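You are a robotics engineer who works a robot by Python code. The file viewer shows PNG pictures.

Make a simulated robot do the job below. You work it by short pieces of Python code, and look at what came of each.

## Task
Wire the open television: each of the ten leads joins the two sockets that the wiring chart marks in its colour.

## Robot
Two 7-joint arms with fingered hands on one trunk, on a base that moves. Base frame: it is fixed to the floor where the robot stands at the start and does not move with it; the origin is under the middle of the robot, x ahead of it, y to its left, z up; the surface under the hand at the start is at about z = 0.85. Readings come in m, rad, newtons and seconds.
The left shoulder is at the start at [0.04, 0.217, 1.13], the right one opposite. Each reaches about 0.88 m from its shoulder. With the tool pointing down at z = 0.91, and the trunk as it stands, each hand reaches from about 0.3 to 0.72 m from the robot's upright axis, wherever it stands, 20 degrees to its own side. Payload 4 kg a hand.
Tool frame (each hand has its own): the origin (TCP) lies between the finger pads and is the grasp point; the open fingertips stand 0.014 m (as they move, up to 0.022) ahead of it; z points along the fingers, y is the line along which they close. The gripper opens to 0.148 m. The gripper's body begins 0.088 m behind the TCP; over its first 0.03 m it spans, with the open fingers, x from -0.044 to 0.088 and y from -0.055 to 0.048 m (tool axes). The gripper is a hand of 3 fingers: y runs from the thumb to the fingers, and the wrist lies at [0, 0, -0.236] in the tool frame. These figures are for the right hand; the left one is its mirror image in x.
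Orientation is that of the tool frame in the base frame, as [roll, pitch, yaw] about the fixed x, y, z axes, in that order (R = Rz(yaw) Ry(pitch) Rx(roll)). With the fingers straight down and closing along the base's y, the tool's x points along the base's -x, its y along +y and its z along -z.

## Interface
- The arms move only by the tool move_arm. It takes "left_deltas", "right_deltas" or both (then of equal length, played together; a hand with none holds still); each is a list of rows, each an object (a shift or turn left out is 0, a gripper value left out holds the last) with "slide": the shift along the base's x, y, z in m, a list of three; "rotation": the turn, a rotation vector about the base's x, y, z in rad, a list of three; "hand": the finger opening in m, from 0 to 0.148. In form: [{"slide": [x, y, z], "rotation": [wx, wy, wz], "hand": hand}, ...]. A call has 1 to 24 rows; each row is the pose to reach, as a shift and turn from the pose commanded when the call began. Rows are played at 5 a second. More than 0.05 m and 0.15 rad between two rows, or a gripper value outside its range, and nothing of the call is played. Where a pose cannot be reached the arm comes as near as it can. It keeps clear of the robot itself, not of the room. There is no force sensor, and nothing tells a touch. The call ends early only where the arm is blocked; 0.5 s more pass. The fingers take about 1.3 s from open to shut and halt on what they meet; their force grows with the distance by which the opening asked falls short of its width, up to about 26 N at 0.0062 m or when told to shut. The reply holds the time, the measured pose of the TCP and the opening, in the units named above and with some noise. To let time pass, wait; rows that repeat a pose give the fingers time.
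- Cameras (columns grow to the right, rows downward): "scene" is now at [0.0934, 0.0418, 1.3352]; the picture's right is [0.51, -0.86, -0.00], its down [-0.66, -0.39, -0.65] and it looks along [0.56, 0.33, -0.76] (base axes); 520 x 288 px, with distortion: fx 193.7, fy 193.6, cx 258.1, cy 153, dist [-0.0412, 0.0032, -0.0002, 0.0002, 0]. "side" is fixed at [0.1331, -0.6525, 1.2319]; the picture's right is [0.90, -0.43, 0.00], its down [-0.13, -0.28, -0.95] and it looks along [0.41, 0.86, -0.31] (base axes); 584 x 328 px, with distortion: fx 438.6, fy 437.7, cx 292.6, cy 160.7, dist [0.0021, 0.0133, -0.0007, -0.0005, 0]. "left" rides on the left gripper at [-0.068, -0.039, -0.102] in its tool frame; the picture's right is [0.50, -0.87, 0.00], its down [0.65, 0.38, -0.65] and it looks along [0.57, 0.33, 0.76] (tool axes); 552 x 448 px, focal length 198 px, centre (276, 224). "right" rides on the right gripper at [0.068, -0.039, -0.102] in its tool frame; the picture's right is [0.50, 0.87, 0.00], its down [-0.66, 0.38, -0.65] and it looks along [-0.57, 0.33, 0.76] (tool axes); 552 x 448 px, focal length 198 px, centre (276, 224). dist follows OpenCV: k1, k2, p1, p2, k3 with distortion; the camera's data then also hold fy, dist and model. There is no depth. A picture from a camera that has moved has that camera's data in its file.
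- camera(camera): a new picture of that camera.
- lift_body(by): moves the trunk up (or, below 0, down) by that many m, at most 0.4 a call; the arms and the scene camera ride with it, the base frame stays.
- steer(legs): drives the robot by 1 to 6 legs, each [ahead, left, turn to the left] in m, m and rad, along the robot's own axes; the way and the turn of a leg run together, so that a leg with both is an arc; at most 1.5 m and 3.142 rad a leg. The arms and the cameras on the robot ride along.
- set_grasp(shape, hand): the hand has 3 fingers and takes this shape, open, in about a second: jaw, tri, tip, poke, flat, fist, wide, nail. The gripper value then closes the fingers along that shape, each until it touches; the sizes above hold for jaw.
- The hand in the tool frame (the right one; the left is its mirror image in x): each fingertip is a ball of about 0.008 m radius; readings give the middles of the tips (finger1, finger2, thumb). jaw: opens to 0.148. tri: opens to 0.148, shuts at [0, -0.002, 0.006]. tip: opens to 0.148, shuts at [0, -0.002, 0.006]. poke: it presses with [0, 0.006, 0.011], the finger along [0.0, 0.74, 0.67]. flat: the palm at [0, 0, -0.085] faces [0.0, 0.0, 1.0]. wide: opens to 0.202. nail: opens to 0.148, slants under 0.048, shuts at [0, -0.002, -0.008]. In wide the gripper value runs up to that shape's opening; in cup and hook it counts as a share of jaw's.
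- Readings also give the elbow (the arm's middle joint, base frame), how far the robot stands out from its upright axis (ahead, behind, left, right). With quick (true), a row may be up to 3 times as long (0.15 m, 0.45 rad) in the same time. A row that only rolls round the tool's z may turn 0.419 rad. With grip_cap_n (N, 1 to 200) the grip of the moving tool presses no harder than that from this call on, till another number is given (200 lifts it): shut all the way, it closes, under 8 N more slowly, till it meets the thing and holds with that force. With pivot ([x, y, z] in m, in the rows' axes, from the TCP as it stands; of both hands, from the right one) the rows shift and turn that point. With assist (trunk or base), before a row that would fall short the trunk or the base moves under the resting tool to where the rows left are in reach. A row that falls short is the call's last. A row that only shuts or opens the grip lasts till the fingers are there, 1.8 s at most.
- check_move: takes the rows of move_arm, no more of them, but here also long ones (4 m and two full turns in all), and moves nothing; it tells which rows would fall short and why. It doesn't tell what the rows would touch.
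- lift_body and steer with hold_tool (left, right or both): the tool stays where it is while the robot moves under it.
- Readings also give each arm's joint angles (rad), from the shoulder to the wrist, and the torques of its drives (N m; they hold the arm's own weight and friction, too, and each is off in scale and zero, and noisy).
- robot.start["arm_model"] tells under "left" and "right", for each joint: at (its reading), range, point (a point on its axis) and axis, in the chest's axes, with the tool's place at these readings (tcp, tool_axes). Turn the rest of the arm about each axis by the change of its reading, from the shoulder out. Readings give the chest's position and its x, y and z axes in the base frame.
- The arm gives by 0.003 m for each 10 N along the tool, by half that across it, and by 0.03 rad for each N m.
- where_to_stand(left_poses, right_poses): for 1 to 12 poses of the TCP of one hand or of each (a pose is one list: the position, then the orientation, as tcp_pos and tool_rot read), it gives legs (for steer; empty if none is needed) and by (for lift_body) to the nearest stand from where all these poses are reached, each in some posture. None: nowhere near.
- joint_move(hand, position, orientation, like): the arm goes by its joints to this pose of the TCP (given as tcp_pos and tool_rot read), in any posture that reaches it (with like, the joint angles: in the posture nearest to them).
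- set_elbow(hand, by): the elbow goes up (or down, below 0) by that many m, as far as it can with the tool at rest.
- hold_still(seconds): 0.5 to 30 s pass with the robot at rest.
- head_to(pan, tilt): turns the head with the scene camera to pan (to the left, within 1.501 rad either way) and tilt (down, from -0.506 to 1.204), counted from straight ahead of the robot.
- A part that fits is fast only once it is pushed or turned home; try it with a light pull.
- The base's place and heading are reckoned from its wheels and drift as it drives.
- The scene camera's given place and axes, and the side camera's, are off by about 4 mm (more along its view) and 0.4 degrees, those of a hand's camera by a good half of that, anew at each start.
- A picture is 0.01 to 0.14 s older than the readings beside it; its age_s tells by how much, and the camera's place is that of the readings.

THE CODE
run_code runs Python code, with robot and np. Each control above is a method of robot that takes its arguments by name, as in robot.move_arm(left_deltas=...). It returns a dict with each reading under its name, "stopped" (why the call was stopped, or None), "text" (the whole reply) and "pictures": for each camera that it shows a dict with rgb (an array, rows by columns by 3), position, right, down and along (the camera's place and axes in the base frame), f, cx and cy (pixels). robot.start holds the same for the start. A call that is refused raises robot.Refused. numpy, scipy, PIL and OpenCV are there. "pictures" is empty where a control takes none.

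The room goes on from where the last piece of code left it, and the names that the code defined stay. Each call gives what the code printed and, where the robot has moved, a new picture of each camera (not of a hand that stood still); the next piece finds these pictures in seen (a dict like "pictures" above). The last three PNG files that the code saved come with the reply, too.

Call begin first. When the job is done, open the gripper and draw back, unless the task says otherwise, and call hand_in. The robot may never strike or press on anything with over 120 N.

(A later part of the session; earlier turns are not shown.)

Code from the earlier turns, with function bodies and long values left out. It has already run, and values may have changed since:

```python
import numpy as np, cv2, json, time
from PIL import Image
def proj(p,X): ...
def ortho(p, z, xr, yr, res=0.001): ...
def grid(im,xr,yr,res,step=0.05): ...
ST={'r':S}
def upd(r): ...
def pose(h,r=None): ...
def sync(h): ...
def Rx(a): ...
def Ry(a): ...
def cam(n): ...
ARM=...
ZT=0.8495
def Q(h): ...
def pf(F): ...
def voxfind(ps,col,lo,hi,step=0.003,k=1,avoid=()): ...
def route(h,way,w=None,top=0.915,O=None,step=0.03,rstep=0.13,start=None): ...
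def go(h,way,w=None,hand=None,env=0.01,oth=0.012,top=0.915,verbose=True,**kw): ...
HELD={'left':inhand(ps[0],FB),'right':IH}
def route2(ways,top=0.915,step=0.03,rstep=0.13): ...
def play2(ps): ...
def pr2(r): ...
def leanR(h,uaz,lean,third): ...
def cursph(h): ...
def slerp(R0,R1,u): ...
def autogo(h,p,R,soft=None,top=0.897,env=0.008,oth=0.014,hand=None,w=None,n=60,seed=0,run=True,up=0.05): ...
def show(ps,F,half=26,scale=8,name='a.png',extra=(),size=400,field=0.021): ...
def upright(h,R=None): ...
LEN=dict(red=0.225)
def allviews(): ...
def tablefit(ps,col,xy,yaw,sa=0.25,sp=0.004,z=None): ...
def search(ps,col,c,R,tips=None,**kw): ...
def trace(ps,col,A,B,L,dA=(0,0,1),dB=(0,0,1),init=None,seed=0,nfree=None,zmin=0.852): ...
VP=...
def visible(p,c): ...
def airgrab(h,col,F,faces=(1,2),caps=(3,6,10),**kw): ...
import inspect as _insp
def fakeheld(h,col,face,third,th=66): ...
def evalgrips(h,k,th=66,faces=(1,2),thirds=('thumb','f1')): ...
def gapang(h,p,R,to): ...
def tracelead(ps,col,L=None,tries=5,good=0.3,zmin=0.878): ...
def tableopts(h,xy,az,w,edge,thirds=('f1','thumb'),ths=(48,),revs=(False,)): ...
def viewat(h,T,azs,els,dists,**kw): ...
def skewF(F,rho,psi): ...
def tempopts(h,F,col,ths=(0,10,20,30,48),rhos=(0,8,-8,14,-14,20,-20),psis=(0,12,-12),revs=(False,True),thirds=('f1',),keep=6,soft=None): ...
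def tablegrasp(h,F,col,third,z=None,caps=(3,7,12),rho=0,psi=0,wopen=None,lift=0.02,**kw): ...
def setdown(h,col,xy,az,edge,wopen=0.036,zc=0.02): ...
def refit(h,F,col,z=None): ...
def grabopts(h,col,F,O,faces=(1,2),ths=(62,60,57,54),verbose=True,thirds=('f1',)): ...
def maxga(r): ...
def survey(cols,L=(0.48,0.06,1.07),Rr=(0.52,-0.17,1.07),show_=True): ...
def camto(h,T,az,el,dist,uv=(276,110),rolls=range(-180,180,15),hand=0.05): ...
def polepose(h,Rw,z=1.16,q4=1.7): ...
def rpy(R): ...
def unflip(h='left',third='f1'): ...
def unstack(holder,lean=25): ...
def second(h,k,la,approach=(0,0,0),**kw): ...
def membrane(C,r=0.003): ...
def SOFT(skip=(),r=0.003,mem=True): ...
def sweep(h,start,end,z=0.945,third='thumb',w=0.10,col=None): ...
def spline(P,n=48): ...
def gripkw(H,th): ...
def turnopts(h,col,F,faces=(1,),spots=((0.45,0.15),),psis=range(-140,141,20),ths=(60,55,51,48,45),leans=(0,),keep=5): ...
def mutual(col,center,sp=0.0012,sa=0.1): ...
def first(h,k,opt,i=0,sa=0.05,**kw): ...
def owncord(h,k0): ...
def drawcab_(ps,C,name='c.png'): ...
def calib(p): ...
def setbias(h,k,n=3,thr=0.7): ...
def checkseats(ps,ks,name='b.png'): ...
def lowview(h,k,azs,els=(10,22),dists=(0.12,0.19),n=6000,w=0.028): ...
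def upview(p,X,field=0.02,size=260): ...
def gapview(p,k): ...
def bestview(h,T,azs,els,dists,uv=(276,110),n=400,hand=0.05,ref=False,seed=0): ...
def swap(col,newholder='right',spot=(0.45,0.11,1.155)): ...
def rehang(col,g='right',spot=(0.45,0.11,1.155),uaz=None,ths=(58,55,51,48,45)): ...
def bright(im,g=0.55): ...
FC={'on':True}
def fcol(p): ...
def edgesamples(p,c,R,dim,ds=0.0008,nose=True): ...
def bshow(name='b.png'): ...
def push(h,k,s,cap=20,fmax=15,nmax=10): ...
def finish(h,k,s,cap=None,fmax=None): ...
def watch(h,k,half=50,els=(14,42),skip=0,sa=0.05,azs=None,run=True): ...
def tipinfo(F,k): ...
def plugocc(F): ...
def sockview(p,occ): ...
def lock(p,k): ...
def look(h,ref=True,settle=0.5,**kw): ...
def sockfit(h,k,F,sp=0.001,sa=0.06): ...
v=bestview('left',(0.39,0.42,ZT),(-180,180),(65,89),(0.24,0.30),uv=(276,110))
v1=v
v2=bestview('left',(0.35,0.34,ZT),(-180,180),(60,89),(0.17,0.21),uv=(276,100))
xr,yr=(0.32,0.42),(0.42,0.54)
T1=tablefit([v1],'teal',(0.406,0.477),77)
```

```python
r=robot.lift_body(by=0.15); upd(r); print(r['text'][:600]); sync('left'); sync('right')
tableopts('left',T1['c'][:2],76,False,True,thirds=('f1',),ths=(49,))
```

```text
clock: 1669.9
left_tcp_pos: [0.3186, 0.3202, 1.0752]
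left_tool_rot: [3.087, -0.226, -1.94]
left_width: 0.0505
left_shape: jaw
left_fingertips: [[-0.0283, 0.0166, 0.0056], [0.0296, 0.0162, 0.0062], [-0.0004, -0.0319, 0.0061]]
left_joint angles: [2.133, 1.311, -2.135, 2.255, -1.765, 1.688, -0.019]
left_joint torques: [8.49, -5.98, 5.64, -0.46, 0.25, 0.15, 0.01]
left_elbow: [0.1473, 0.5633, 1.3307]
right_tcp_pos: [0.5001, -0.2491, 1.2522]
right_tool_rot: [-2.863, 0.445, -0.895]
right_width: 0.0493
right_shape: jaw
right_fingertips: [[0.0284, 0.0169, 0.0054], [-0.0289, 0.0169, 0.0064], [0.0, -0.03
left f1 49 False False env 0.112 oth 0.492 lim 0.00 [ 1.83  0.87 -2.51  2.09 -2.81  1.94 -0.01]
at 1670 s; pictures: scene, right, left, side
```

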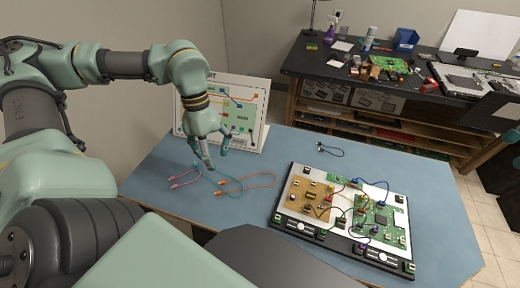

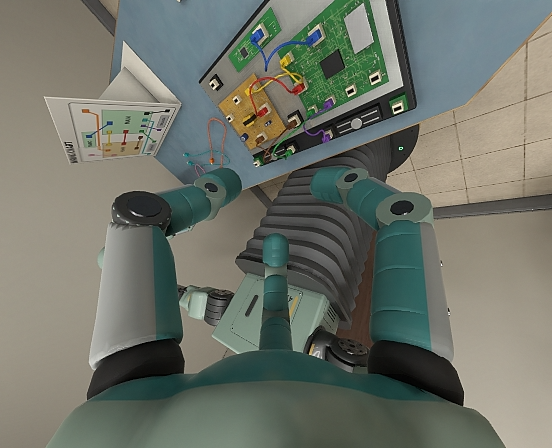

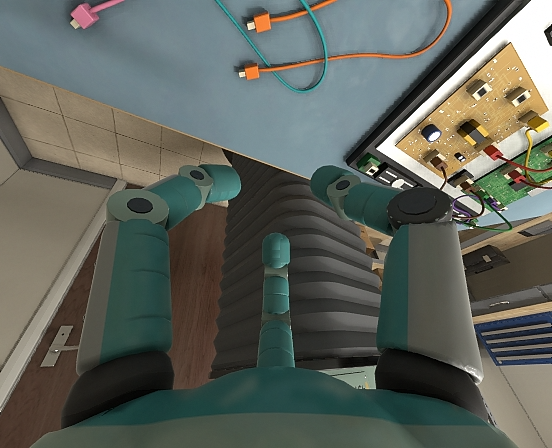

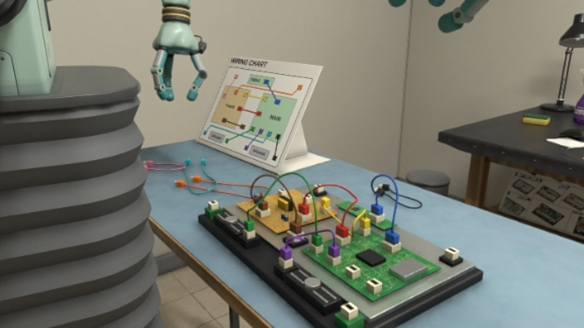

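```python
o1=tempopts('left',T1,'teal',ths=(0,10,20,30,40),rhos=(0,),psis=(0,),keep=12)
```

```text
(np.float64(-5.553963585857527), 'f1', 0, 0, {'th': 20, 'uc': 0.002, 'ac': -0.001, 'rev': False}, np.float64(0.029), array([ 1.67,  1.1 , -2.4 ,  1.86, -2.45,  1.26, -0.11]))
(np.float64(-5.315493810962258), 'f1', 0, 0, {'th': 10, 'uc': 0.002, 'ac': -0.001, 'rev': False}, np.float64(0.033), array([ 1.67,  1.16, -2.35,  1.76, -2.17,  1.13, -0.34]))
(np.float64(-4.030146241187259), 'f1', 0, 0, {'th': 0, 'uc': 0.002, 'ac': -0.001, 'rev': False}, np.float64(0.026), array([ 1.65,  1.19, -2.31,  1.63, -1.86,  1.06, -0.63]))
(np.float64(1.917128054131112), 'f1', 0, 0, {'th': 40, 'uc': 0.002, 'ac': -0.001, 'rev': True}, np.float64(0.028), array([ 1.3 ,  1.02, -2.19,  0.79, -0.95,  1.67,  1.24]))
(np.float64(2.50337779150596), 'f1', 0, 0, {'th': 30, 'uc': 0.002, 'ac': -0.001, 'rev': True}, np.float64(0.028), array([ 1.42,  1.12, -2.17,  1.1 , -1.11,  1.38,  1.59]))
(np.float64(3.0575911824308903), 'f1', 0, 0, {'th': 20, 'uc': 0.002, 'ac': -0.001, 'rev': True}, np.float64(0.029), array([ 1.5 ,  1.18, -2.17,  1.33, -1.34,  1.2 ,  1.91]))
(np.float64(3.481072324256882), 'f1', 0, 0, {'th': 10, 'uc': 0.002, 'ac': -0.001, 'rev': True}, np.float64(0.033), array([ 1.54,  1.21, -2.17,  1.52, -1.63,  1.12,  2.24]))
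(np.float64(4.811708984000915), 'f1', 0, 0, {'th': 0, 'uc': 0.002, 'ac': -0.001, 'rev': True}, np.float64(0.026), array([ 1.56,  1.21, -2.18,  1.67, -1.95,  1.13,  2.55]))
at 1670 s; pictures: none, as the robot has not moved
```

```python
T1=tablegrasp('left',T1,'teal','f1',th=20,uc=0.002,ac=-0.001,caps=(3,7,11),wopen=0.028); print(np.round(Q('left'),2))
```

```text
autogo left try 0 env 0.039 oth 0.320 [ 1.79  1.14 -2.41  1.92 -2.43  1.36 -0.2 ] 9
   refit [ 1.   0.1 -0. ] [0.76] [147]
  fine [[0.7, -0.5, -5.4], [-0.1, 0.8, -1.2], [0.1, -1.0, 1.1]] [-0.2 -0.3 -0.1]
   refit [ 0.3 -0.3  0.2] [0.81] [154]
   err [-1.1  0.2 -2.8] [-0.2 -0.  -0.6]
   cap 3 w 0.0146 r [14.9 14.2 15.1] z [4.6 6.3 6. ]
   cap 7 w 0.0132 r [10.6 12.1 13.6] z [3.9 4.9 5.2]
   cap 11 w 0.0136 r [10.6 12.1 12.8] z [3.9 4.9 4.5]
   lifted w 0.0129
[ 1.62  1.17 -2.24  1.9  -2.5   1.4  -0.22]
at 1684 s; pictures: scene, left, side, a.png
```

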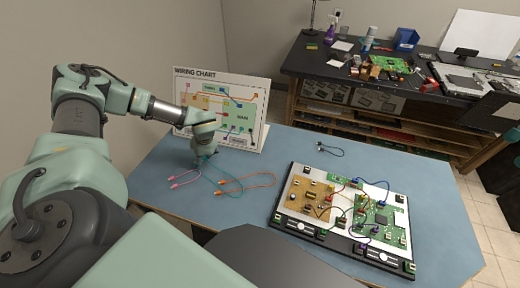

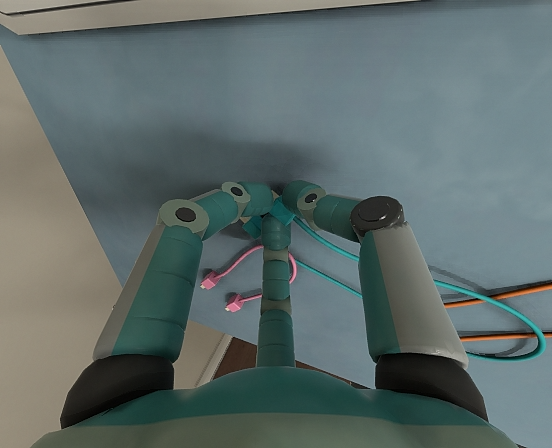

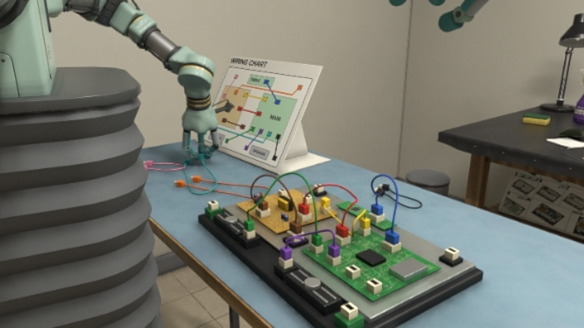

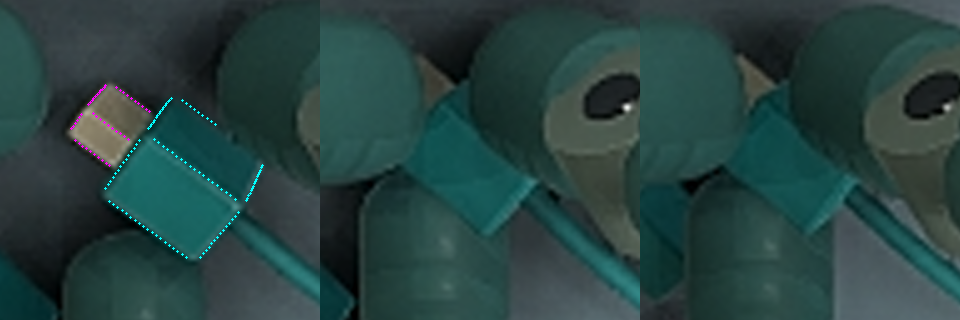

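```python
autogo('right',np.array([0.44,0.05,1.06]),VP['right'][1],soft=SOFT(),hand=0.05)
p,R=pose('left')
go('left',[(p+[0,-0.01,0.05],R),(np.array([0.39,0.39,1.02]),upright('left')),(np.array([0.37,0.33,1.10]),upright('left'))],step=0.02)
def zoomviews(T,half=(70,70,70),name='a.png',size=420):
    ps=[cam('scene'),cam('side'),look('right',ref=False)]; ims=[]
    for p,hf in zip(ps,half):
        uv=proj(p,np.array(T,float))[0]; M=np.array([[2*hf/size,0,uv[0]-hf],[0,2*hf/size,uv[1]-hf]],np.float32)
        ims.append(cv2.warpAffine(np.ascontiguousarray(p['rgb']),M,(size,size),flags=cv2.INTER_CUBIC|cv2.WARP_INVERSE_MAP))
    Image.fromarray(np.hstack(ims)).save(name); return ps
_=zoomviews((0.36,0.37,0.92),(70,80,100))
```

```text
autogo right try 0 env 0.123 oth 0.083 [ 1.85  0.36 -2.    1.89 -1.43  0.79  0.51] 13
route left ok True env 0.037 oth 0.226 lim 0.29 [ 2.08  1.19 -1.99  2.22 -1.96  1.82 -0.36] 16
at 1693 s; pictures: scene, right, left, side, a.png
```

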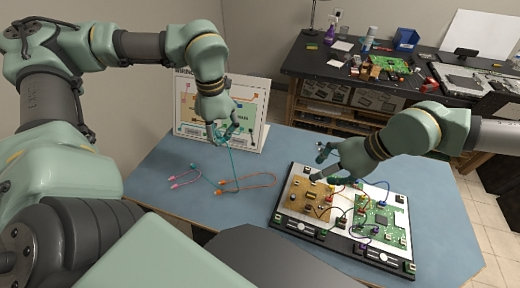

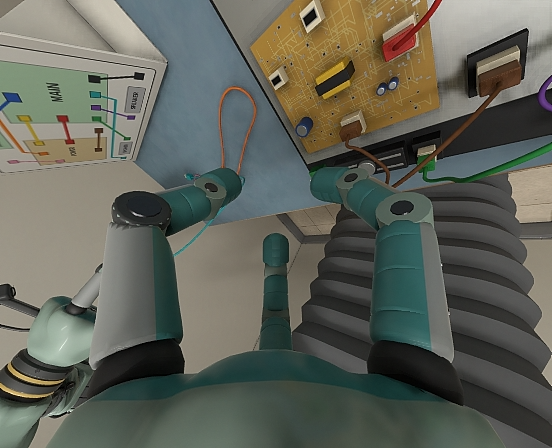

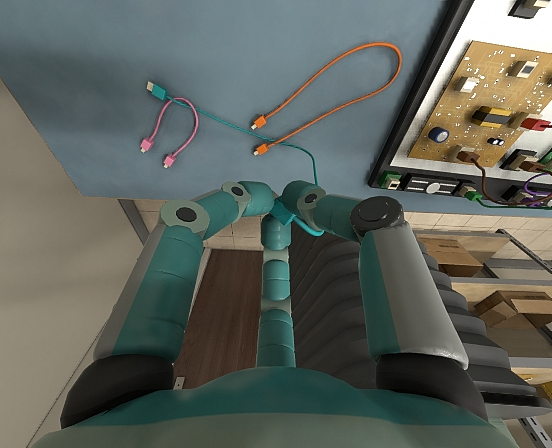

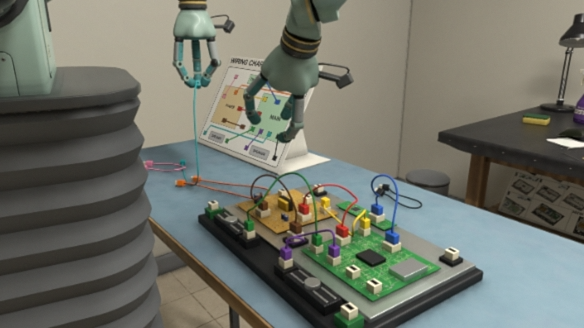

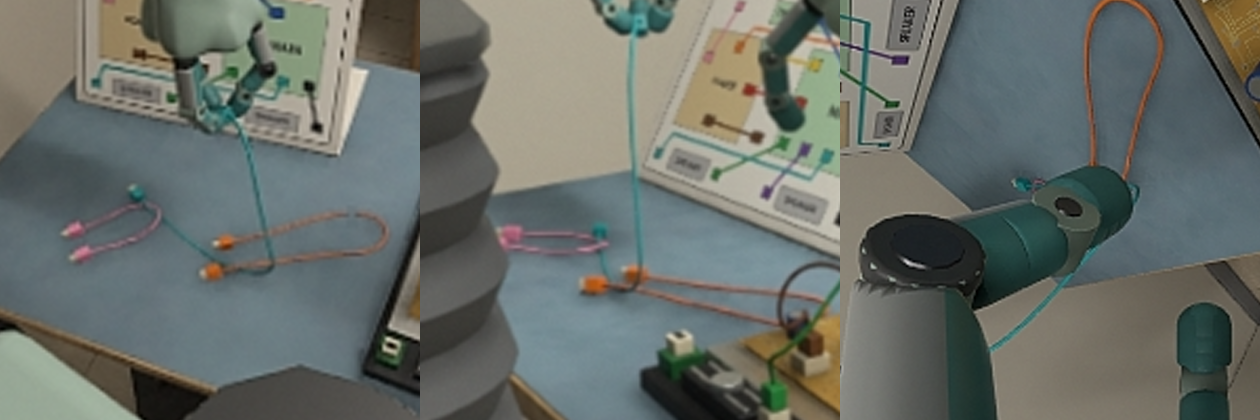

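```python
R=pose('left')[1]
go('left',[(np.array([0.335,0.345,1.15]),R),(np.array([0.325,0.36,1.19]),R)],step=0.012)
_=zoomviews((0.34,0.39,0.90),(55,70,80))
```

```text
route left ok True env 0.239 oth 0.231 lim 0.29 [ 2.38  1.29 -1.96  2.23 -1.93  2.19 -0.61] 10
at 1696 s; pictures: scene, left, side, a.png
```

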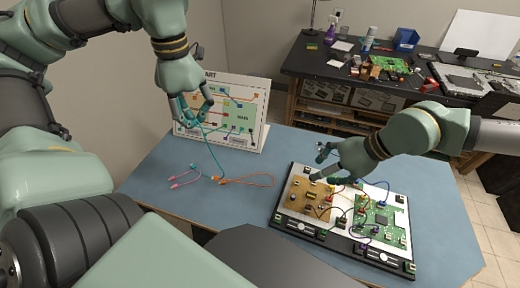

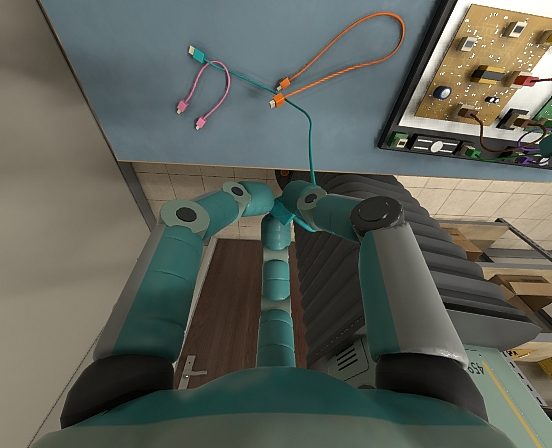

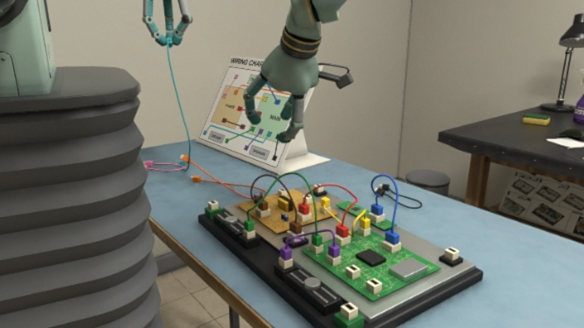

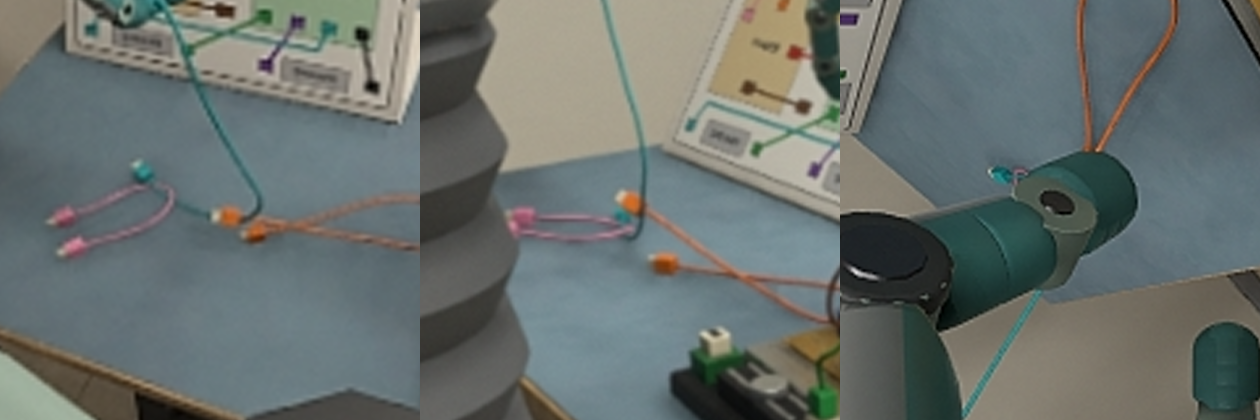

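```python
go('left',[(np.array([0.285,0.40,1.205]),R)],step=0.012)
_=zoomviews((0.34,0.40,0.90),(55,70,80))
```

```text
route left ok True env 0.317 oth 0.295 lim 0.27 [ 2.54  1.44 -1.98  2.25 -2.09  2.48 -0.88] 5
at 1698 s; pictures: scene, left, side, a.png
```

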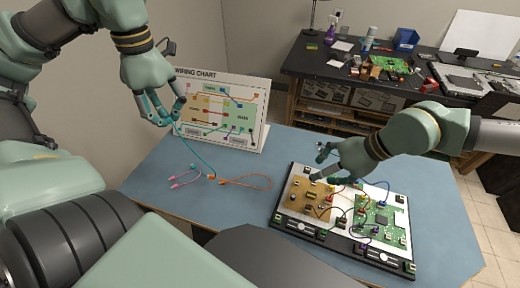

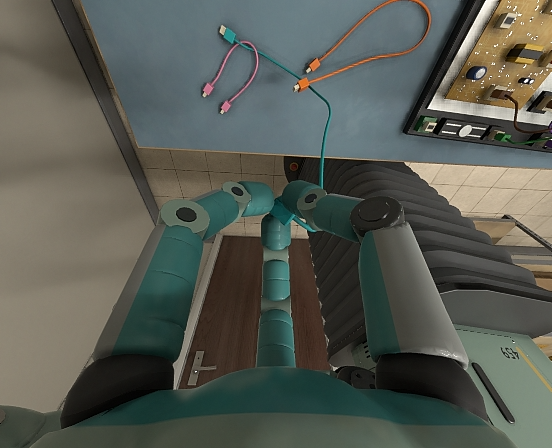

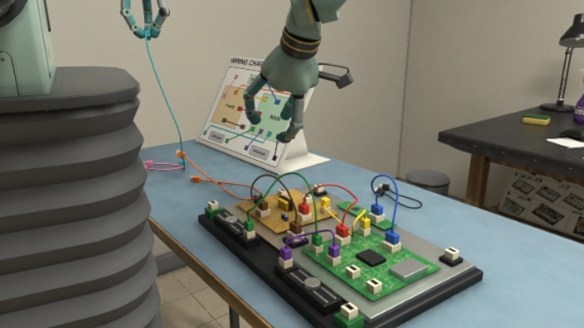

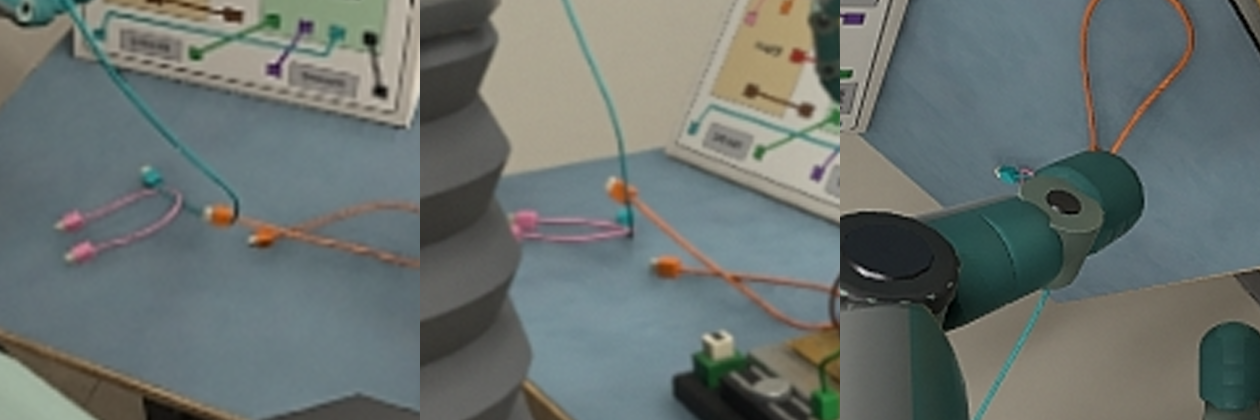

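```python
R2=Ry(-20)@R
go('left',[(np.array([0.33,0.41,1.24]),R2),(np.array([0.37,0.41,1.28]),R2)],step=0.012)
print(np.round(Q('left'),2))
_=zoomviews((0.35,0.42,0.92),(55,70,80))
```

```text
route left ok True env 0.328 oth 0.339 lim 0.40 [ 2.57  1.37 -1.88  2.09 -2.11  2.26 -0.86] 10
[ 2.6   1.36 -1.9   2.1  -2.09  2.24 -0.83]
at 1702 s; pictures: scene, left, side, a.png
```

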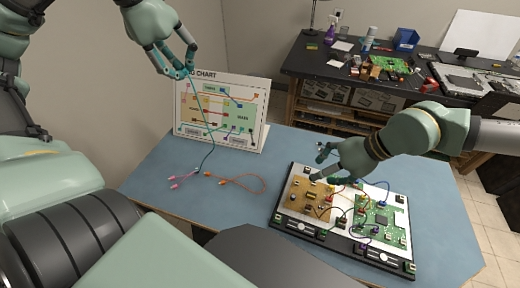

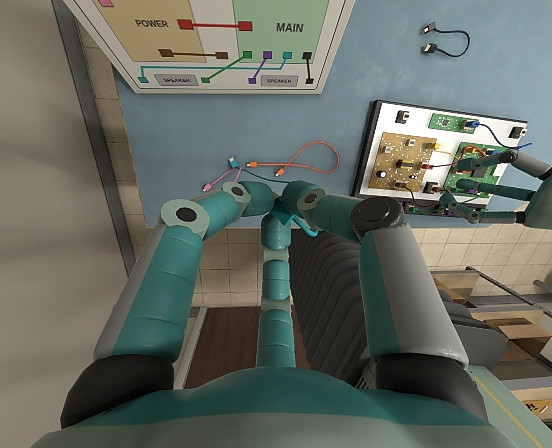

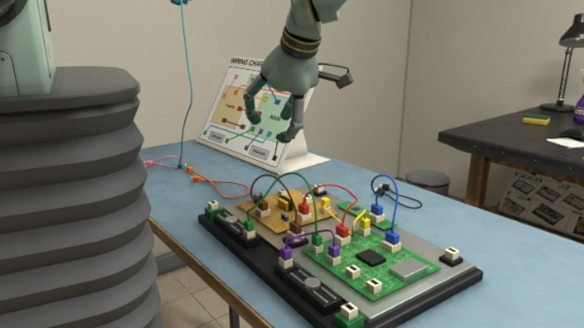

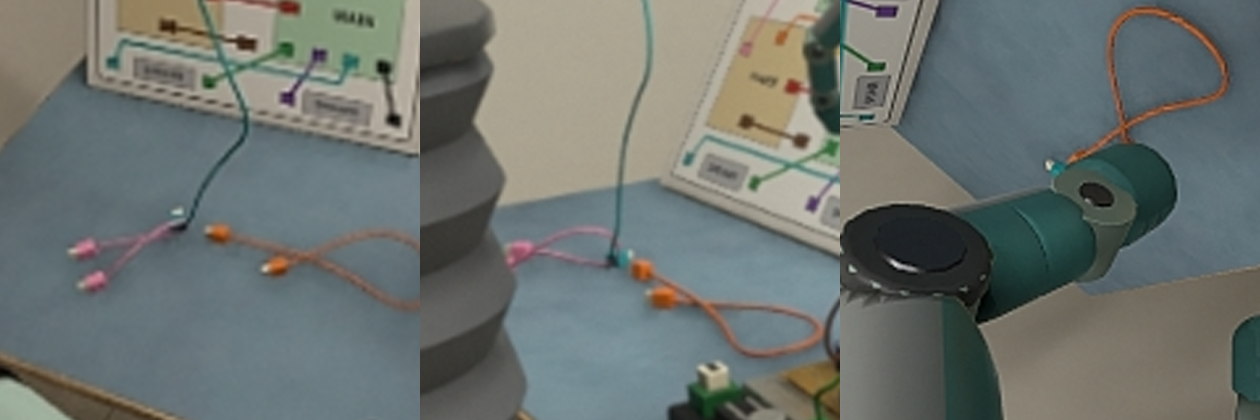

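```python
go('left',[(np.array([0.385,0.40,1.33]),R2)],step=0.01)
_=zoomviews((0.35,0.43,0.90),(45,55,70))
```

```text
route left ok True env 0.330 oth 0.358 lim 0.33 [ 2.64  1.24 -1.9   1.94 -2.07  2.3  -0.9 ] 6
at 1705 s; pictures: scene, left, side, a.png
```

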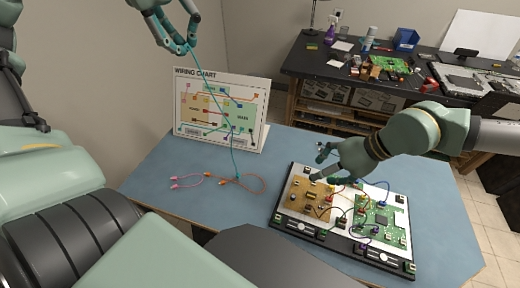

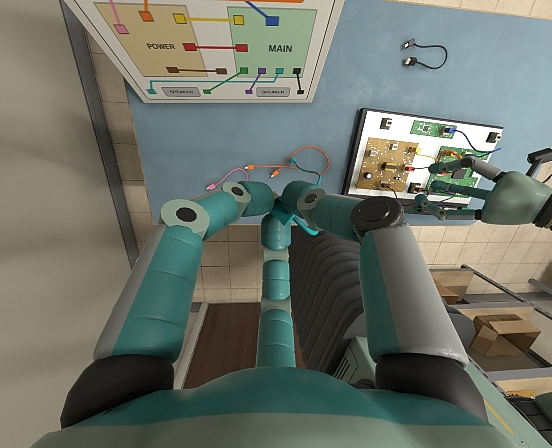

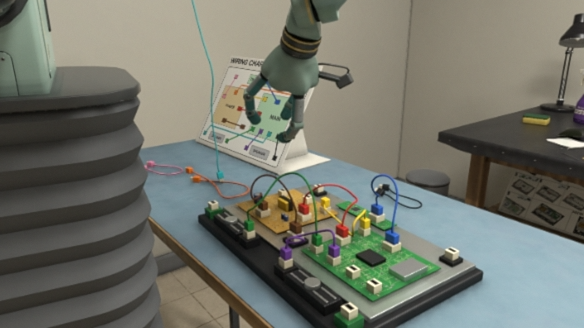

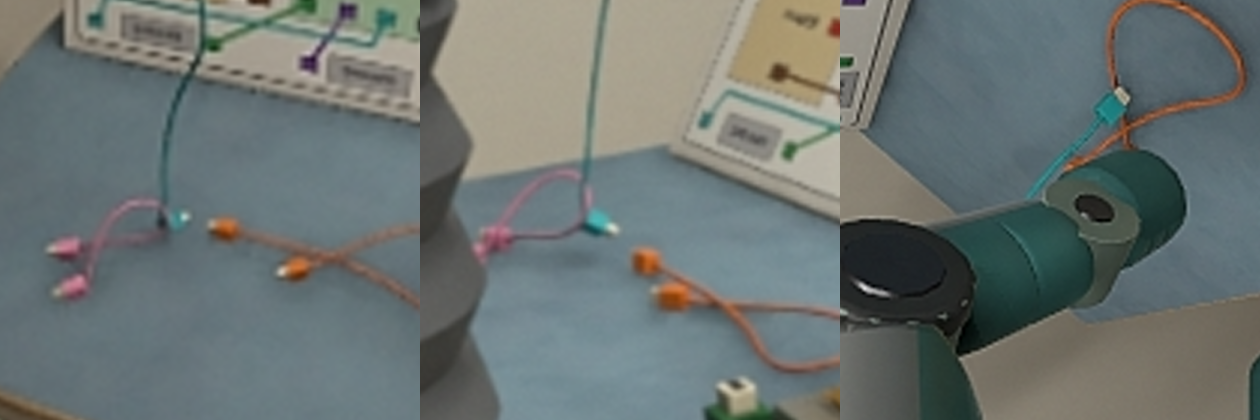

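```python
go('right',[VP['right']],verbose=True) if False else None
for way in ([(np.array([0.40,0.38,1.40]),R2),(np.array([0.45,0.24,1.42]),R2)],):
    r=route('left',way,step=0.012); print(r['ok'],r['lim'],np.round(r['q'],2),r['oth'])
autogo('right',np.array([0.43,0.02,1.07]),VP['right'][1],soft=SOFT(),hand=0.05)
go('left',way,step=0.01); upd(robot.hold_still(seconds=4))
_=zoomviews((0.45,0.19,1.0),(55,70,90))
```

```text
True 0.4773270306101147 [ 2.49  0.73 -1.7   1.64 -1.95  2.27 -0.66] 0.2720763045808325
autogo right try 0 env 0.126 oth 0.074 [ 1.88  0.44 -2.01  1.96 -1.44  0.8   0.5 ] 2
route left ok True env 0.349 oth 0.293 lim 0.48 [ 2.49  0.73 -1.7   1.64 -1.95  2.27 -0.66] 24
at 1720 s; pictures: scene, right, left, side, a.png
```

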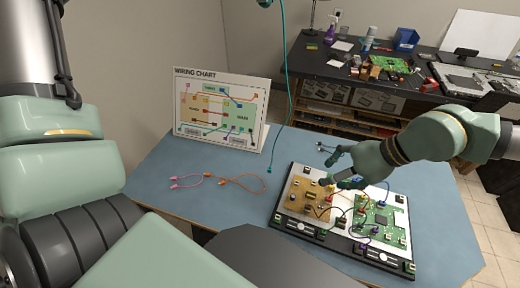

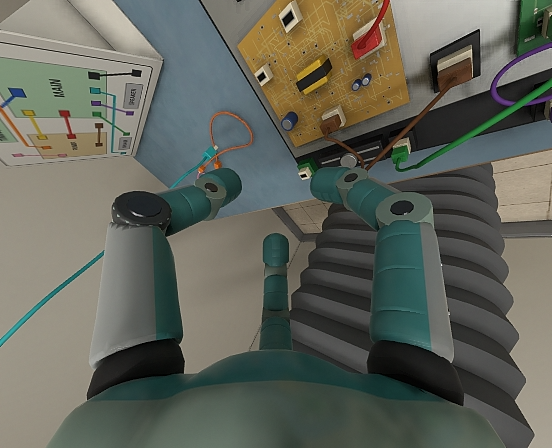

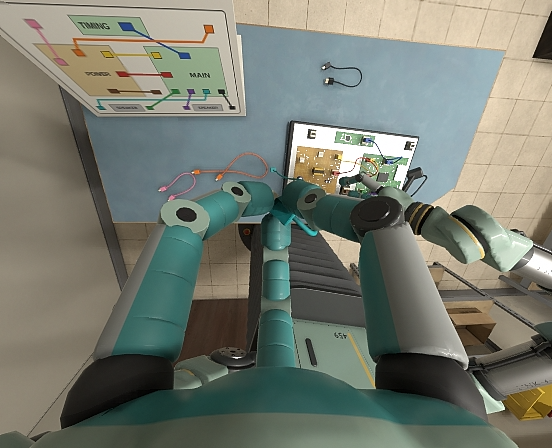

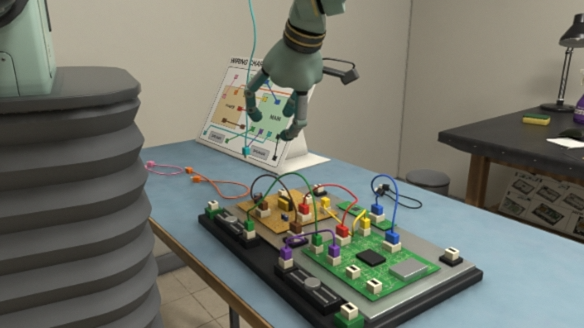

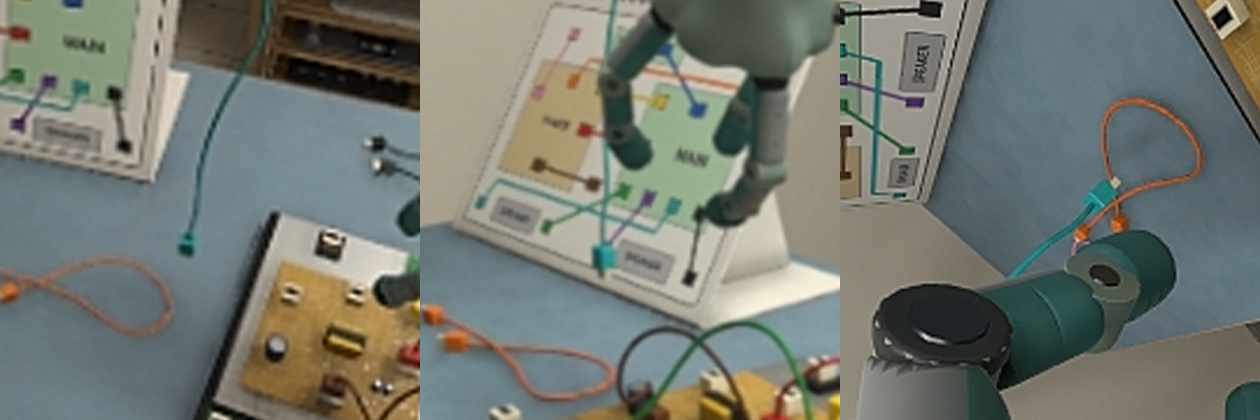

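```python
def findlong(col,holder,L=None,X0=None,tr=True,box=0.12):
    L=L or LEN[col]; ps=allviews(); pa,Ra=pose(holder); g=ps[1] if holder=='left' else ps[0]
    vs=[g,ps[2],ps[3]]
    lo,hi=(np.maximum(pa+[-box,-box,-L-0.03],[0,-1,0.91]),pa+[box,box,-L+0.12]) if X0 is None else (np.array(X0)-0.04,np.array(X0)+0.04)
    X=voxfind(vs,col,lo,hi)
    use=[p for p in vs if visible(p,X[0][0])]
    F=search(use,col,X[0][0],Ry(90),sp=0.002,sa=0.25,rollfree=True,tries=3,ef=dict(freecam=0.0005)); pf(F); print('vox %.2f'%X[0][1],'Z az %.0f'%np.degrees(np.arctan2(F['R'][1,2],F['R'][0,2])),'rel',np.round(F['c']-pa,3),len(use)); show(use,F,size=300)
    if tr:
        c,Rp=HELD[holder]; A=pa+Ra@(c-Rp[:,0]*0.008); dA=-Ra@Rp[:,0]; B=F['c']-F['R'][:,0]*0.008; gg=(B-A)*[1,1,0]; n=max(3,int(L/0.07)); t=np.linspace(0,1,n+1)[:-1]
        init=B+gg*0.3*(1-t)[:,None]+np.outer(1-t,[0,0,A[2]-B[2]+0.01]); init[0]=A+dA*0.03+gg*0.5
        C,cst,_=trace(ps,col,A,B,L,dA,-F['R'][:,0],init=init); F['cab']=C; print('cord cost %.2f len %.3f'%(cst,np.linalg.norm(np.diff(C,axis=0),axis=1).sum()),np.round((C[::-4]-F['c'])*1000).tolist())
    return F,ps
upd(robot.hold_still(seconds=6))
FB,ps=findlong('teal','left')
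```

```text
c [0.4348 0.2007 0.9618] a [-0.021  0.093 -0.995] Y [ 0.247 -0.964 -0.095] q [0.9  0.59 0.55] sd [0.4 0.8 0.6 1.8 1.  1.4] s [45. 45. 45.]
vox 0.59 Z az -166 rel [-0.015 -0.038 -0.46 ] 3
cord cost 0.50 len 0.478 [[0.0, -1.0, 8.0], [0.0, -3.0, 30.0], [2.0, -0.0, 60.0], [6.0, 6.0, 100.0], [7.0, -0.0, 146.0], [8.0, -17.0, 188.0], [14.0, -31.0, 219.0], [12.0, -31.0, 267.0], [-2.0, -21.0, 338.0], [-11.0, -15.0, 388.0], [-8.0, -10.0, 416.0], [4.0, 8.0, 444.0]]
at 1726 s; pictures: scene, side, a.png
```

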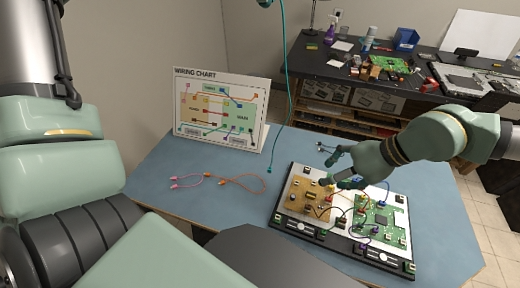

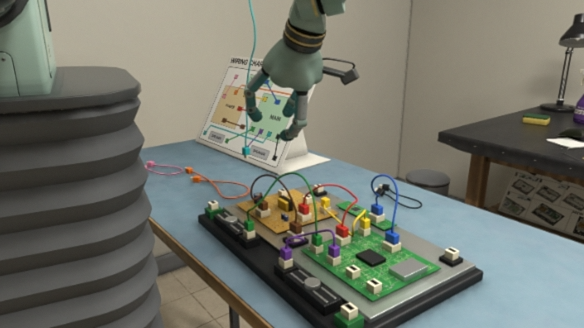

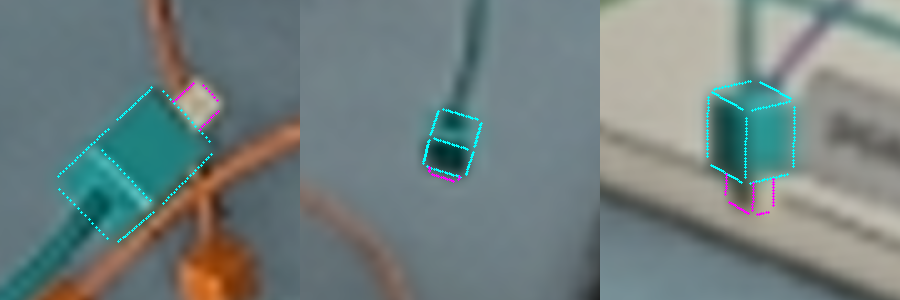

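```python
FG=airgrab('right','teal',FB,faces=(1,),caps=(3,6,10),ths=(58,55,51,48))
```

```text
opt face 1 -76 f1 th 58 cord 0.019 oth 0.250 env 0.045 soft 0.096 lim 0.42
chosen face 1 -76 f1 {'th': 58, 'ac': -0.005, 'uc': -0.001983278384602297}
autogo right try 0 env 0.054 oth 0.053 [ 1.56  0.18 -1.92  1.56 -1.36  0.76  0.16] 5
   pre 3 [0.79 0.48 0.51] [-0.3  0.1 -0.3]
   views 3 3 q [0.63 0.62 0.56 0.72 0.47 0.52] lat 0.5 rot 4 1view depth 3.0 moved [-0.1  0.1  0.1] err [-3.3  7.9 -2.9] [-2.  -1.   0.4]
   views 3 3 q [0.84 0.32 0.54 0.68 0.46 0.55] lat 0.5 rot 4 1view depth 2.6 moved [-0.1  0.  -0. ] err [-0.1  0.8 -0. ] [-1.7 -2.3 -0.8]
   cap 3 w 0.012 r [ 5.  13.  16.3] z [3.8 5.8 4.4]
   cap 6 w 0.0112 r [ 4.4 11.8 14.5] z [3.5 4.7 4.4]
   cap 10 w 0.0099 r [ 3.7 11.8 15.1] z [4.6 5.4 4.6]
c [0.4339 0.204  0.9653] a [-0.092  0.272 -0.958] Y [-0.156  0.946  0.284] q [0.59] sd [0.7 0.7 0.6 1.9 1.5 2.5] s [15. 16.]
   w 0.0099 tips [[0.8, -11.6, 1.2], [-1.6, -3.8, -10.7], [-2.4, 1.2, 11.8]] r [ 3.7 11.8 15.1] theta 72
at 1739 s; pictures: scene, right, side, a.png
```

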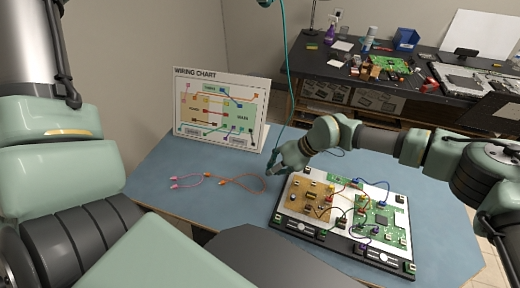

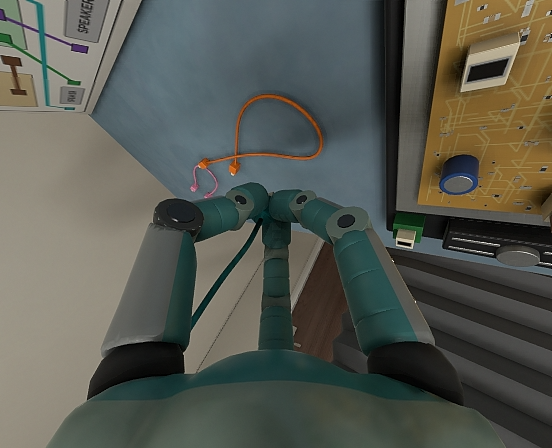

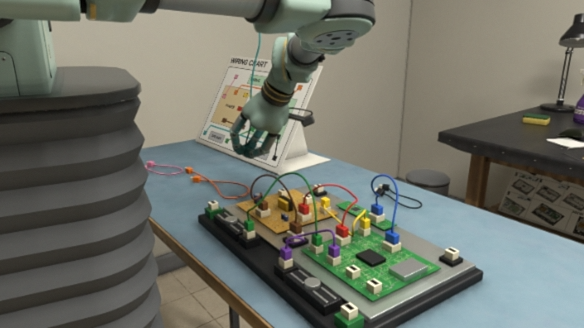

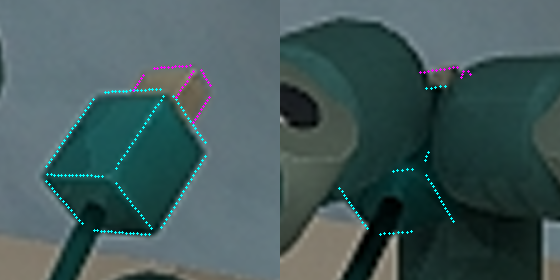

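```python
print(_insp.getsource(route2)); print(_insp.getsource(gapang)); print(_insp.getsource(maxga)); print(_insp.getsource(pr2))
pL,RL=pose('left'); pRr,RR_=pose('right')
RLu=upright('left',R)
W={'left':[(np.array([0.44,0.30,1.36]),R2),(np.array([0.43,0.33,1.22]),slerp(R2,RLu,0.7)),(np.array([0.42,0.30,1.08]),Rx(-20)@RLu),(np.array([0.41,0.235,1.01]),Rx(-30)@RLu)],
   'right':[(np.array([0.43,0.17,1.04]),leanR('right',-85,25,'f1')),(np.array([0.42,0.13,1.20]),leanR('right',-90,15,'f1')),(np.array([0.41,0.12,1.34]),leanR('right',-90,12,'f1')),(np.array([0.40,0.12,1.425]),leanR('right',-90,10,'f1'))]}
r=route2(W,step=0.015,rstep=0.09); pr2(r); print(r['ok'])
```

```text
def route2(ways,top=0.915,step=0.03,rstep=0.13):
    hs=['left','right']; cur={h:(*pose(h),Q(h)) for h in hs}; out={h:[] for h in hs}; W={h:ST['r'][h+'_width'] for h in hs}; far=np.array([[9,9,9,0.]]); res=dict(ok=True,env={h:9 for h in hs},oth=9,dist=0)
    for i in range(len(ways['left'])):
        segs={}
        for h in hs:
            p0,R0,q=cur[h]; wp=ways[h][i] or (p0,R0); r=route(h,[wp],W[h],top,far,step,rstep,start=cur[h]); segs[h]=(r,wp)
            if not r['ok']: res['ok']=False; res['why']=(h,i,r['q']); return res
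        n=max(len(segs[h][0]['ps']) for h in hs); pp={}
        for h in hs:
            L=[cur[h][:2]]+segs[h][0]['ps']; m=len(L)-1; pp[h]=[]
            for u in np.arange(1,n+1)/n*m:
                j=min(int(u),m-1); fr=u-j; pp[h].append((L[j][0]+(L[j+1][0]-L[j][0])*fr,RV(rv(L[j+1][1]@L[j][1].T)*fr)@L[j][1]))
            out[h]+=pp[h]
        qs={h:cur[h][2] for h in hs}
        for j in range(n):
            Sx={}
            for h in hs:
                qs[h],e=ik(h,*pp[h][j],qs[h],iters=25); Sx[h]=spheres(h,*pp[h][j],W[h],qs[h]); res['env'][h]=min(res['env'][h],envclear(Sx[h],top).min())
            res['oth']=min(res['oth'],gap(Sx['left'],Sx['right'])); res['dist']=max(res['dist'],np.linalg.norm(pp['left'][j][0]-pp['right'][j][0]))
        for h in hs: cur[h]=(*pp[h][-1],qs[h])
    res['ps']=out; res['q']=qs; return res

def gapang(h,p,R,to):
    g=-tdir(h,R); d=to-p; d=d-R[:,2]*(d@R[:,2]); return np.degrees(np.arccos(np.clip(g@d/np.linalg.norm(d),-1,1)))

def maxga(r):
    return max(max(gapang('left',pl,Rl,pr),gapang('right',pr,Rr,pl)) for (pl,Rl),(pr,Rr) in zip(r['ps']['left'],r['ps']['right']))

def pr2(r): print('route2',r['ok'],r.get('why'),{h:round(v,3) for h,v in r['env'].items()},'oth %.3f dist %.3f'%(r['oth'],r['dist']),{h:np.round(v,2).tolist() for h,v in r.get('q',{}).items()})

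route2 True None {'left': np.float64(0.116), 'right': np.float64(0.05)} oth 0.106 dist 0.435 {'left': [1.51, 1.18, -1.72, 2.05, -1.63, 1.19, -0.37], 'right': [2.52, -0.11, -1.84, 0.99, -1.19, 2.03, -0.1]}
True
at 1739 s; pictures: none, as the robot has not moved
```

```python
W['left'][2]=(np.array([0.42,0.30,1.10]),Rx(-20)@RLu); W['left'][3]=(np.array([0.41,0.23,1.05]),Rx(-30)@RLu)
W['right'][3]=(np.array([0.40,0.12,1.405]),leanR('right',-90,10,'f1'))
r=route2(W,step=0.015,rstep=0.09); pr2(r); assert r['ok']
HELD['right']=fakeheld('right','teal',1,'f1',73)[0] if HELD['right'] is None else HELD['right']
play2(r['ps']); print(ST['r']['left_width'],ST['r']['right_width'])
_=zoomviews((0.41,0.19,1.15),(110,130,150))
```

```text
route2 True None {'left': np.float64(0.147), 'right': np.float64(0.05)} oth 0.106 dist 0.435 {'left': [1.59, 1.18, -1.69, 2.07, -1.6, 1.28, -0.35], 'right': [2.49, -0.08, -1.82, 1.09, -1.17, 1.94, -0.01]}
0.0129 0.0
at 1748 s; pictures: scene, right, left, side, a.png
```

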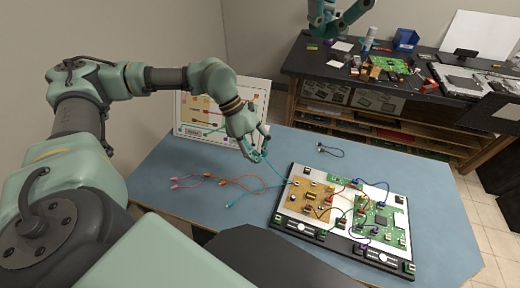

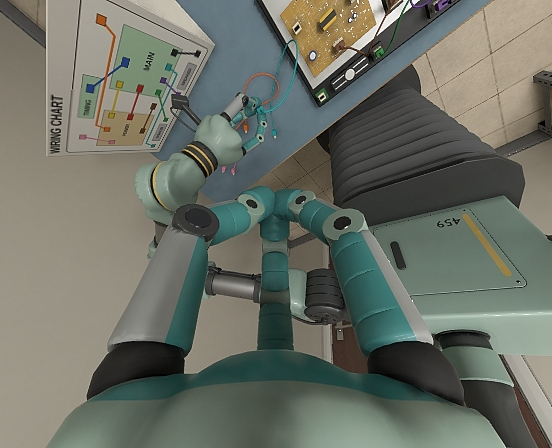

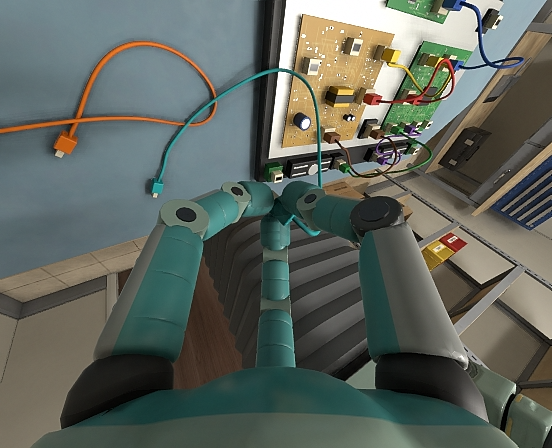

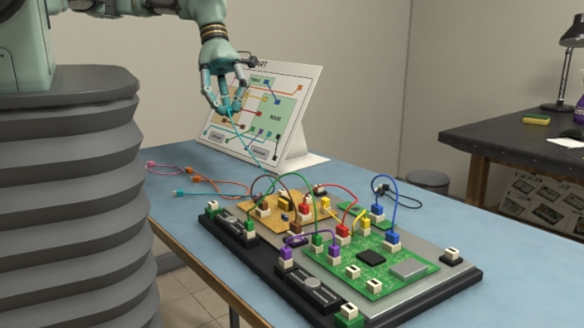

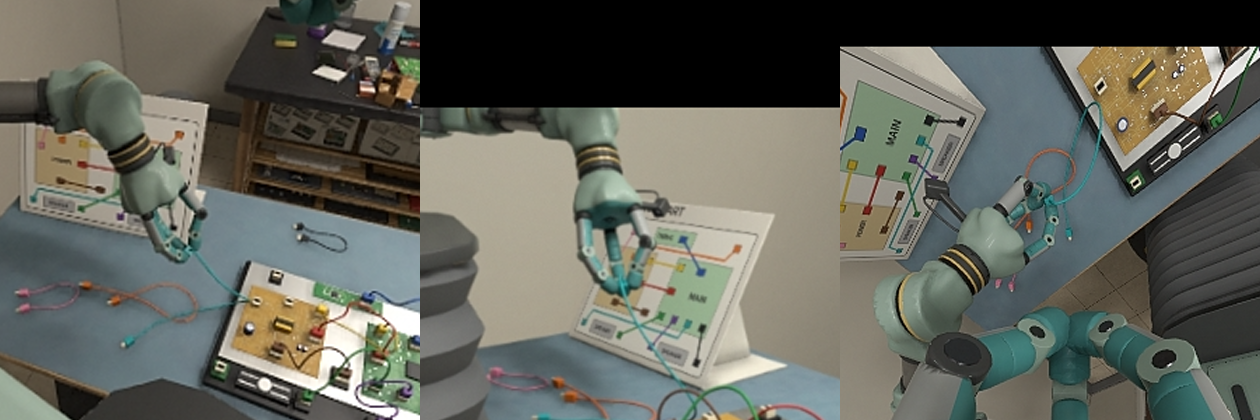

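```python
HELD['right']=None
go('right',[(np.array([0.42,-0.05,1.30]),leanR('right',-90,15,'f1')),(np.array([0.43,0.0,1.09]),VP['right'][1])],hand=0.05)
go('left',[(np.array([0.42,0.25,1.15]),Rx(-10)@RLu),(np.array([0.41,0.26,1.28]),slerp(R2,RLu,0.5)),(np.array([0.42,0.26,1.38]),R2),(np.array([0.45,0.24,1.43]),R2)],step=0.012)
upd(robot.hold_still(seconds=8)); _=zoomviews((0.45,0.19,1.0),(55,70,90))
```

```text
route right ok True env 0.148 oth 0.187 lim 0.52 [ 1.88  0.53 -1.95  2.   -1.45  0.89  0.44] 15
route left ok True env 0.157 oth 0.187 lim 0.43 [ 2.54  0.72 -1.76  1.61 -1.9   2.23 -0.67] 35
at 1769 s; pictures: scene, right, left, side, a.png
```

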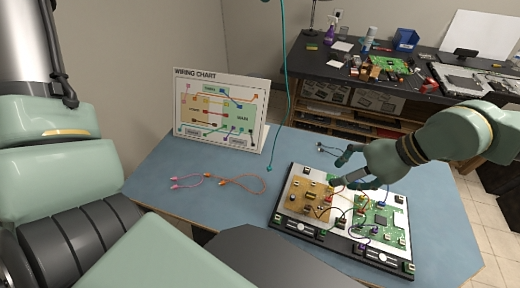

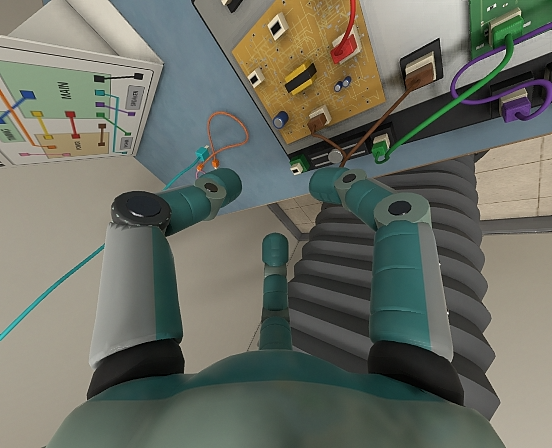

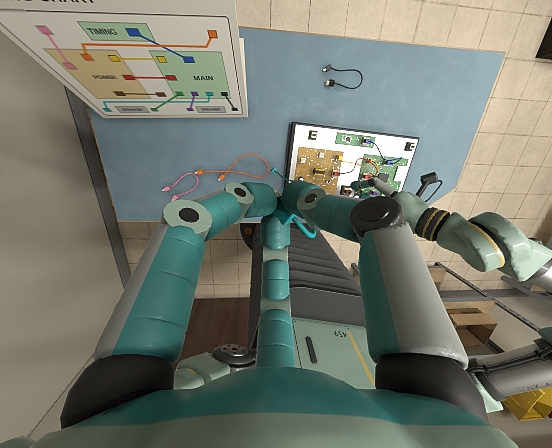

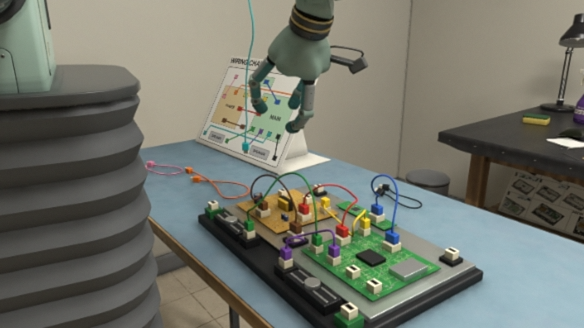

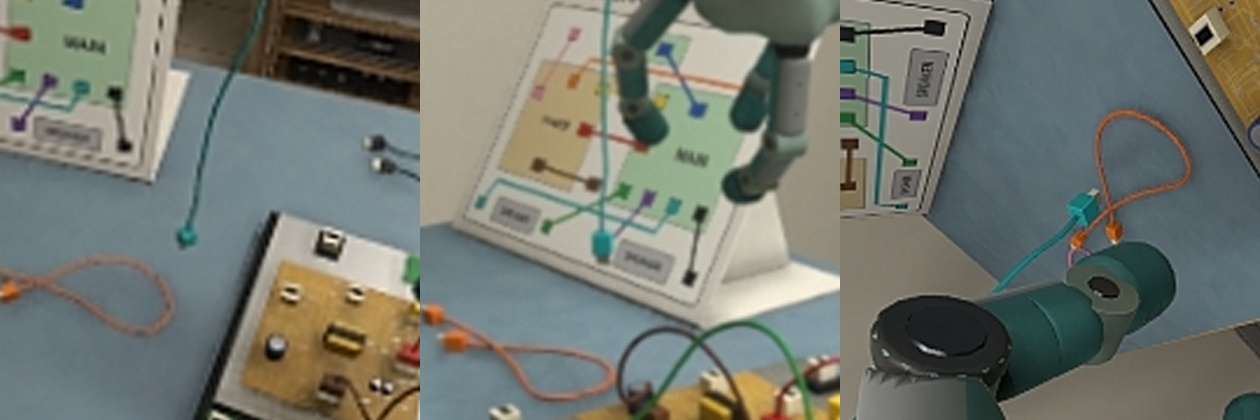

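```python
def gripkw(H,th): return dict(th=th,ac=-0.005 if th>=50 else -0.0055,uc=float(np.clip(-(np.tan(np.radians(th))*0.0098-H-0.0067),-0.0042,0.0005 if H>0.009 else 0.0015)))
go('right',[(np.array([0.43,0.08,1.04]),VP['right'][1])],verbose=False)
FB,ps=findlong('teal','left')
op=grabopts('right','teal',FB,cursph('left'),faces=(1,),ths=(64,62,60,58))
```

```text
c [0.4348 0.2032 0.9711] a [ 0.027  0.02  -0.999] Y [ 0.863 -0.506  0.013] q [0.62 0.58 0.45] sd [0.4 0.7 0.5 2.1 1.1 1.8] s [30. 30. 34.]
vox 0.53 Z az -120 rel [-0.017 -0.038 -0.459] 3
cord cost 0.51 len 0.481 [[-0.0, -0.0, 8.0], [-0.0, -0.0, 23.0], [2.0, 2.0, 41.0], [5.0, 5.0, 75.0], [5.0, -3.0, 124.0], [6.0, -18.0, 178.0], [14.0, -29.0, 222.0], [10.0, -33.0, 264.0], [-11.0, -32.0, 309.0], [-24.0, -31.0, 346.0], [-18.0, -21.0, 385.0], [3.0, 5.0, 435.0]]
  opt face 1 -30 f1 th 58 cord 0.002 oth 0.212 env 0.062 soft 0.143 lim 0.11
at 1774 s; pictures: scene, right, side, a.png
```

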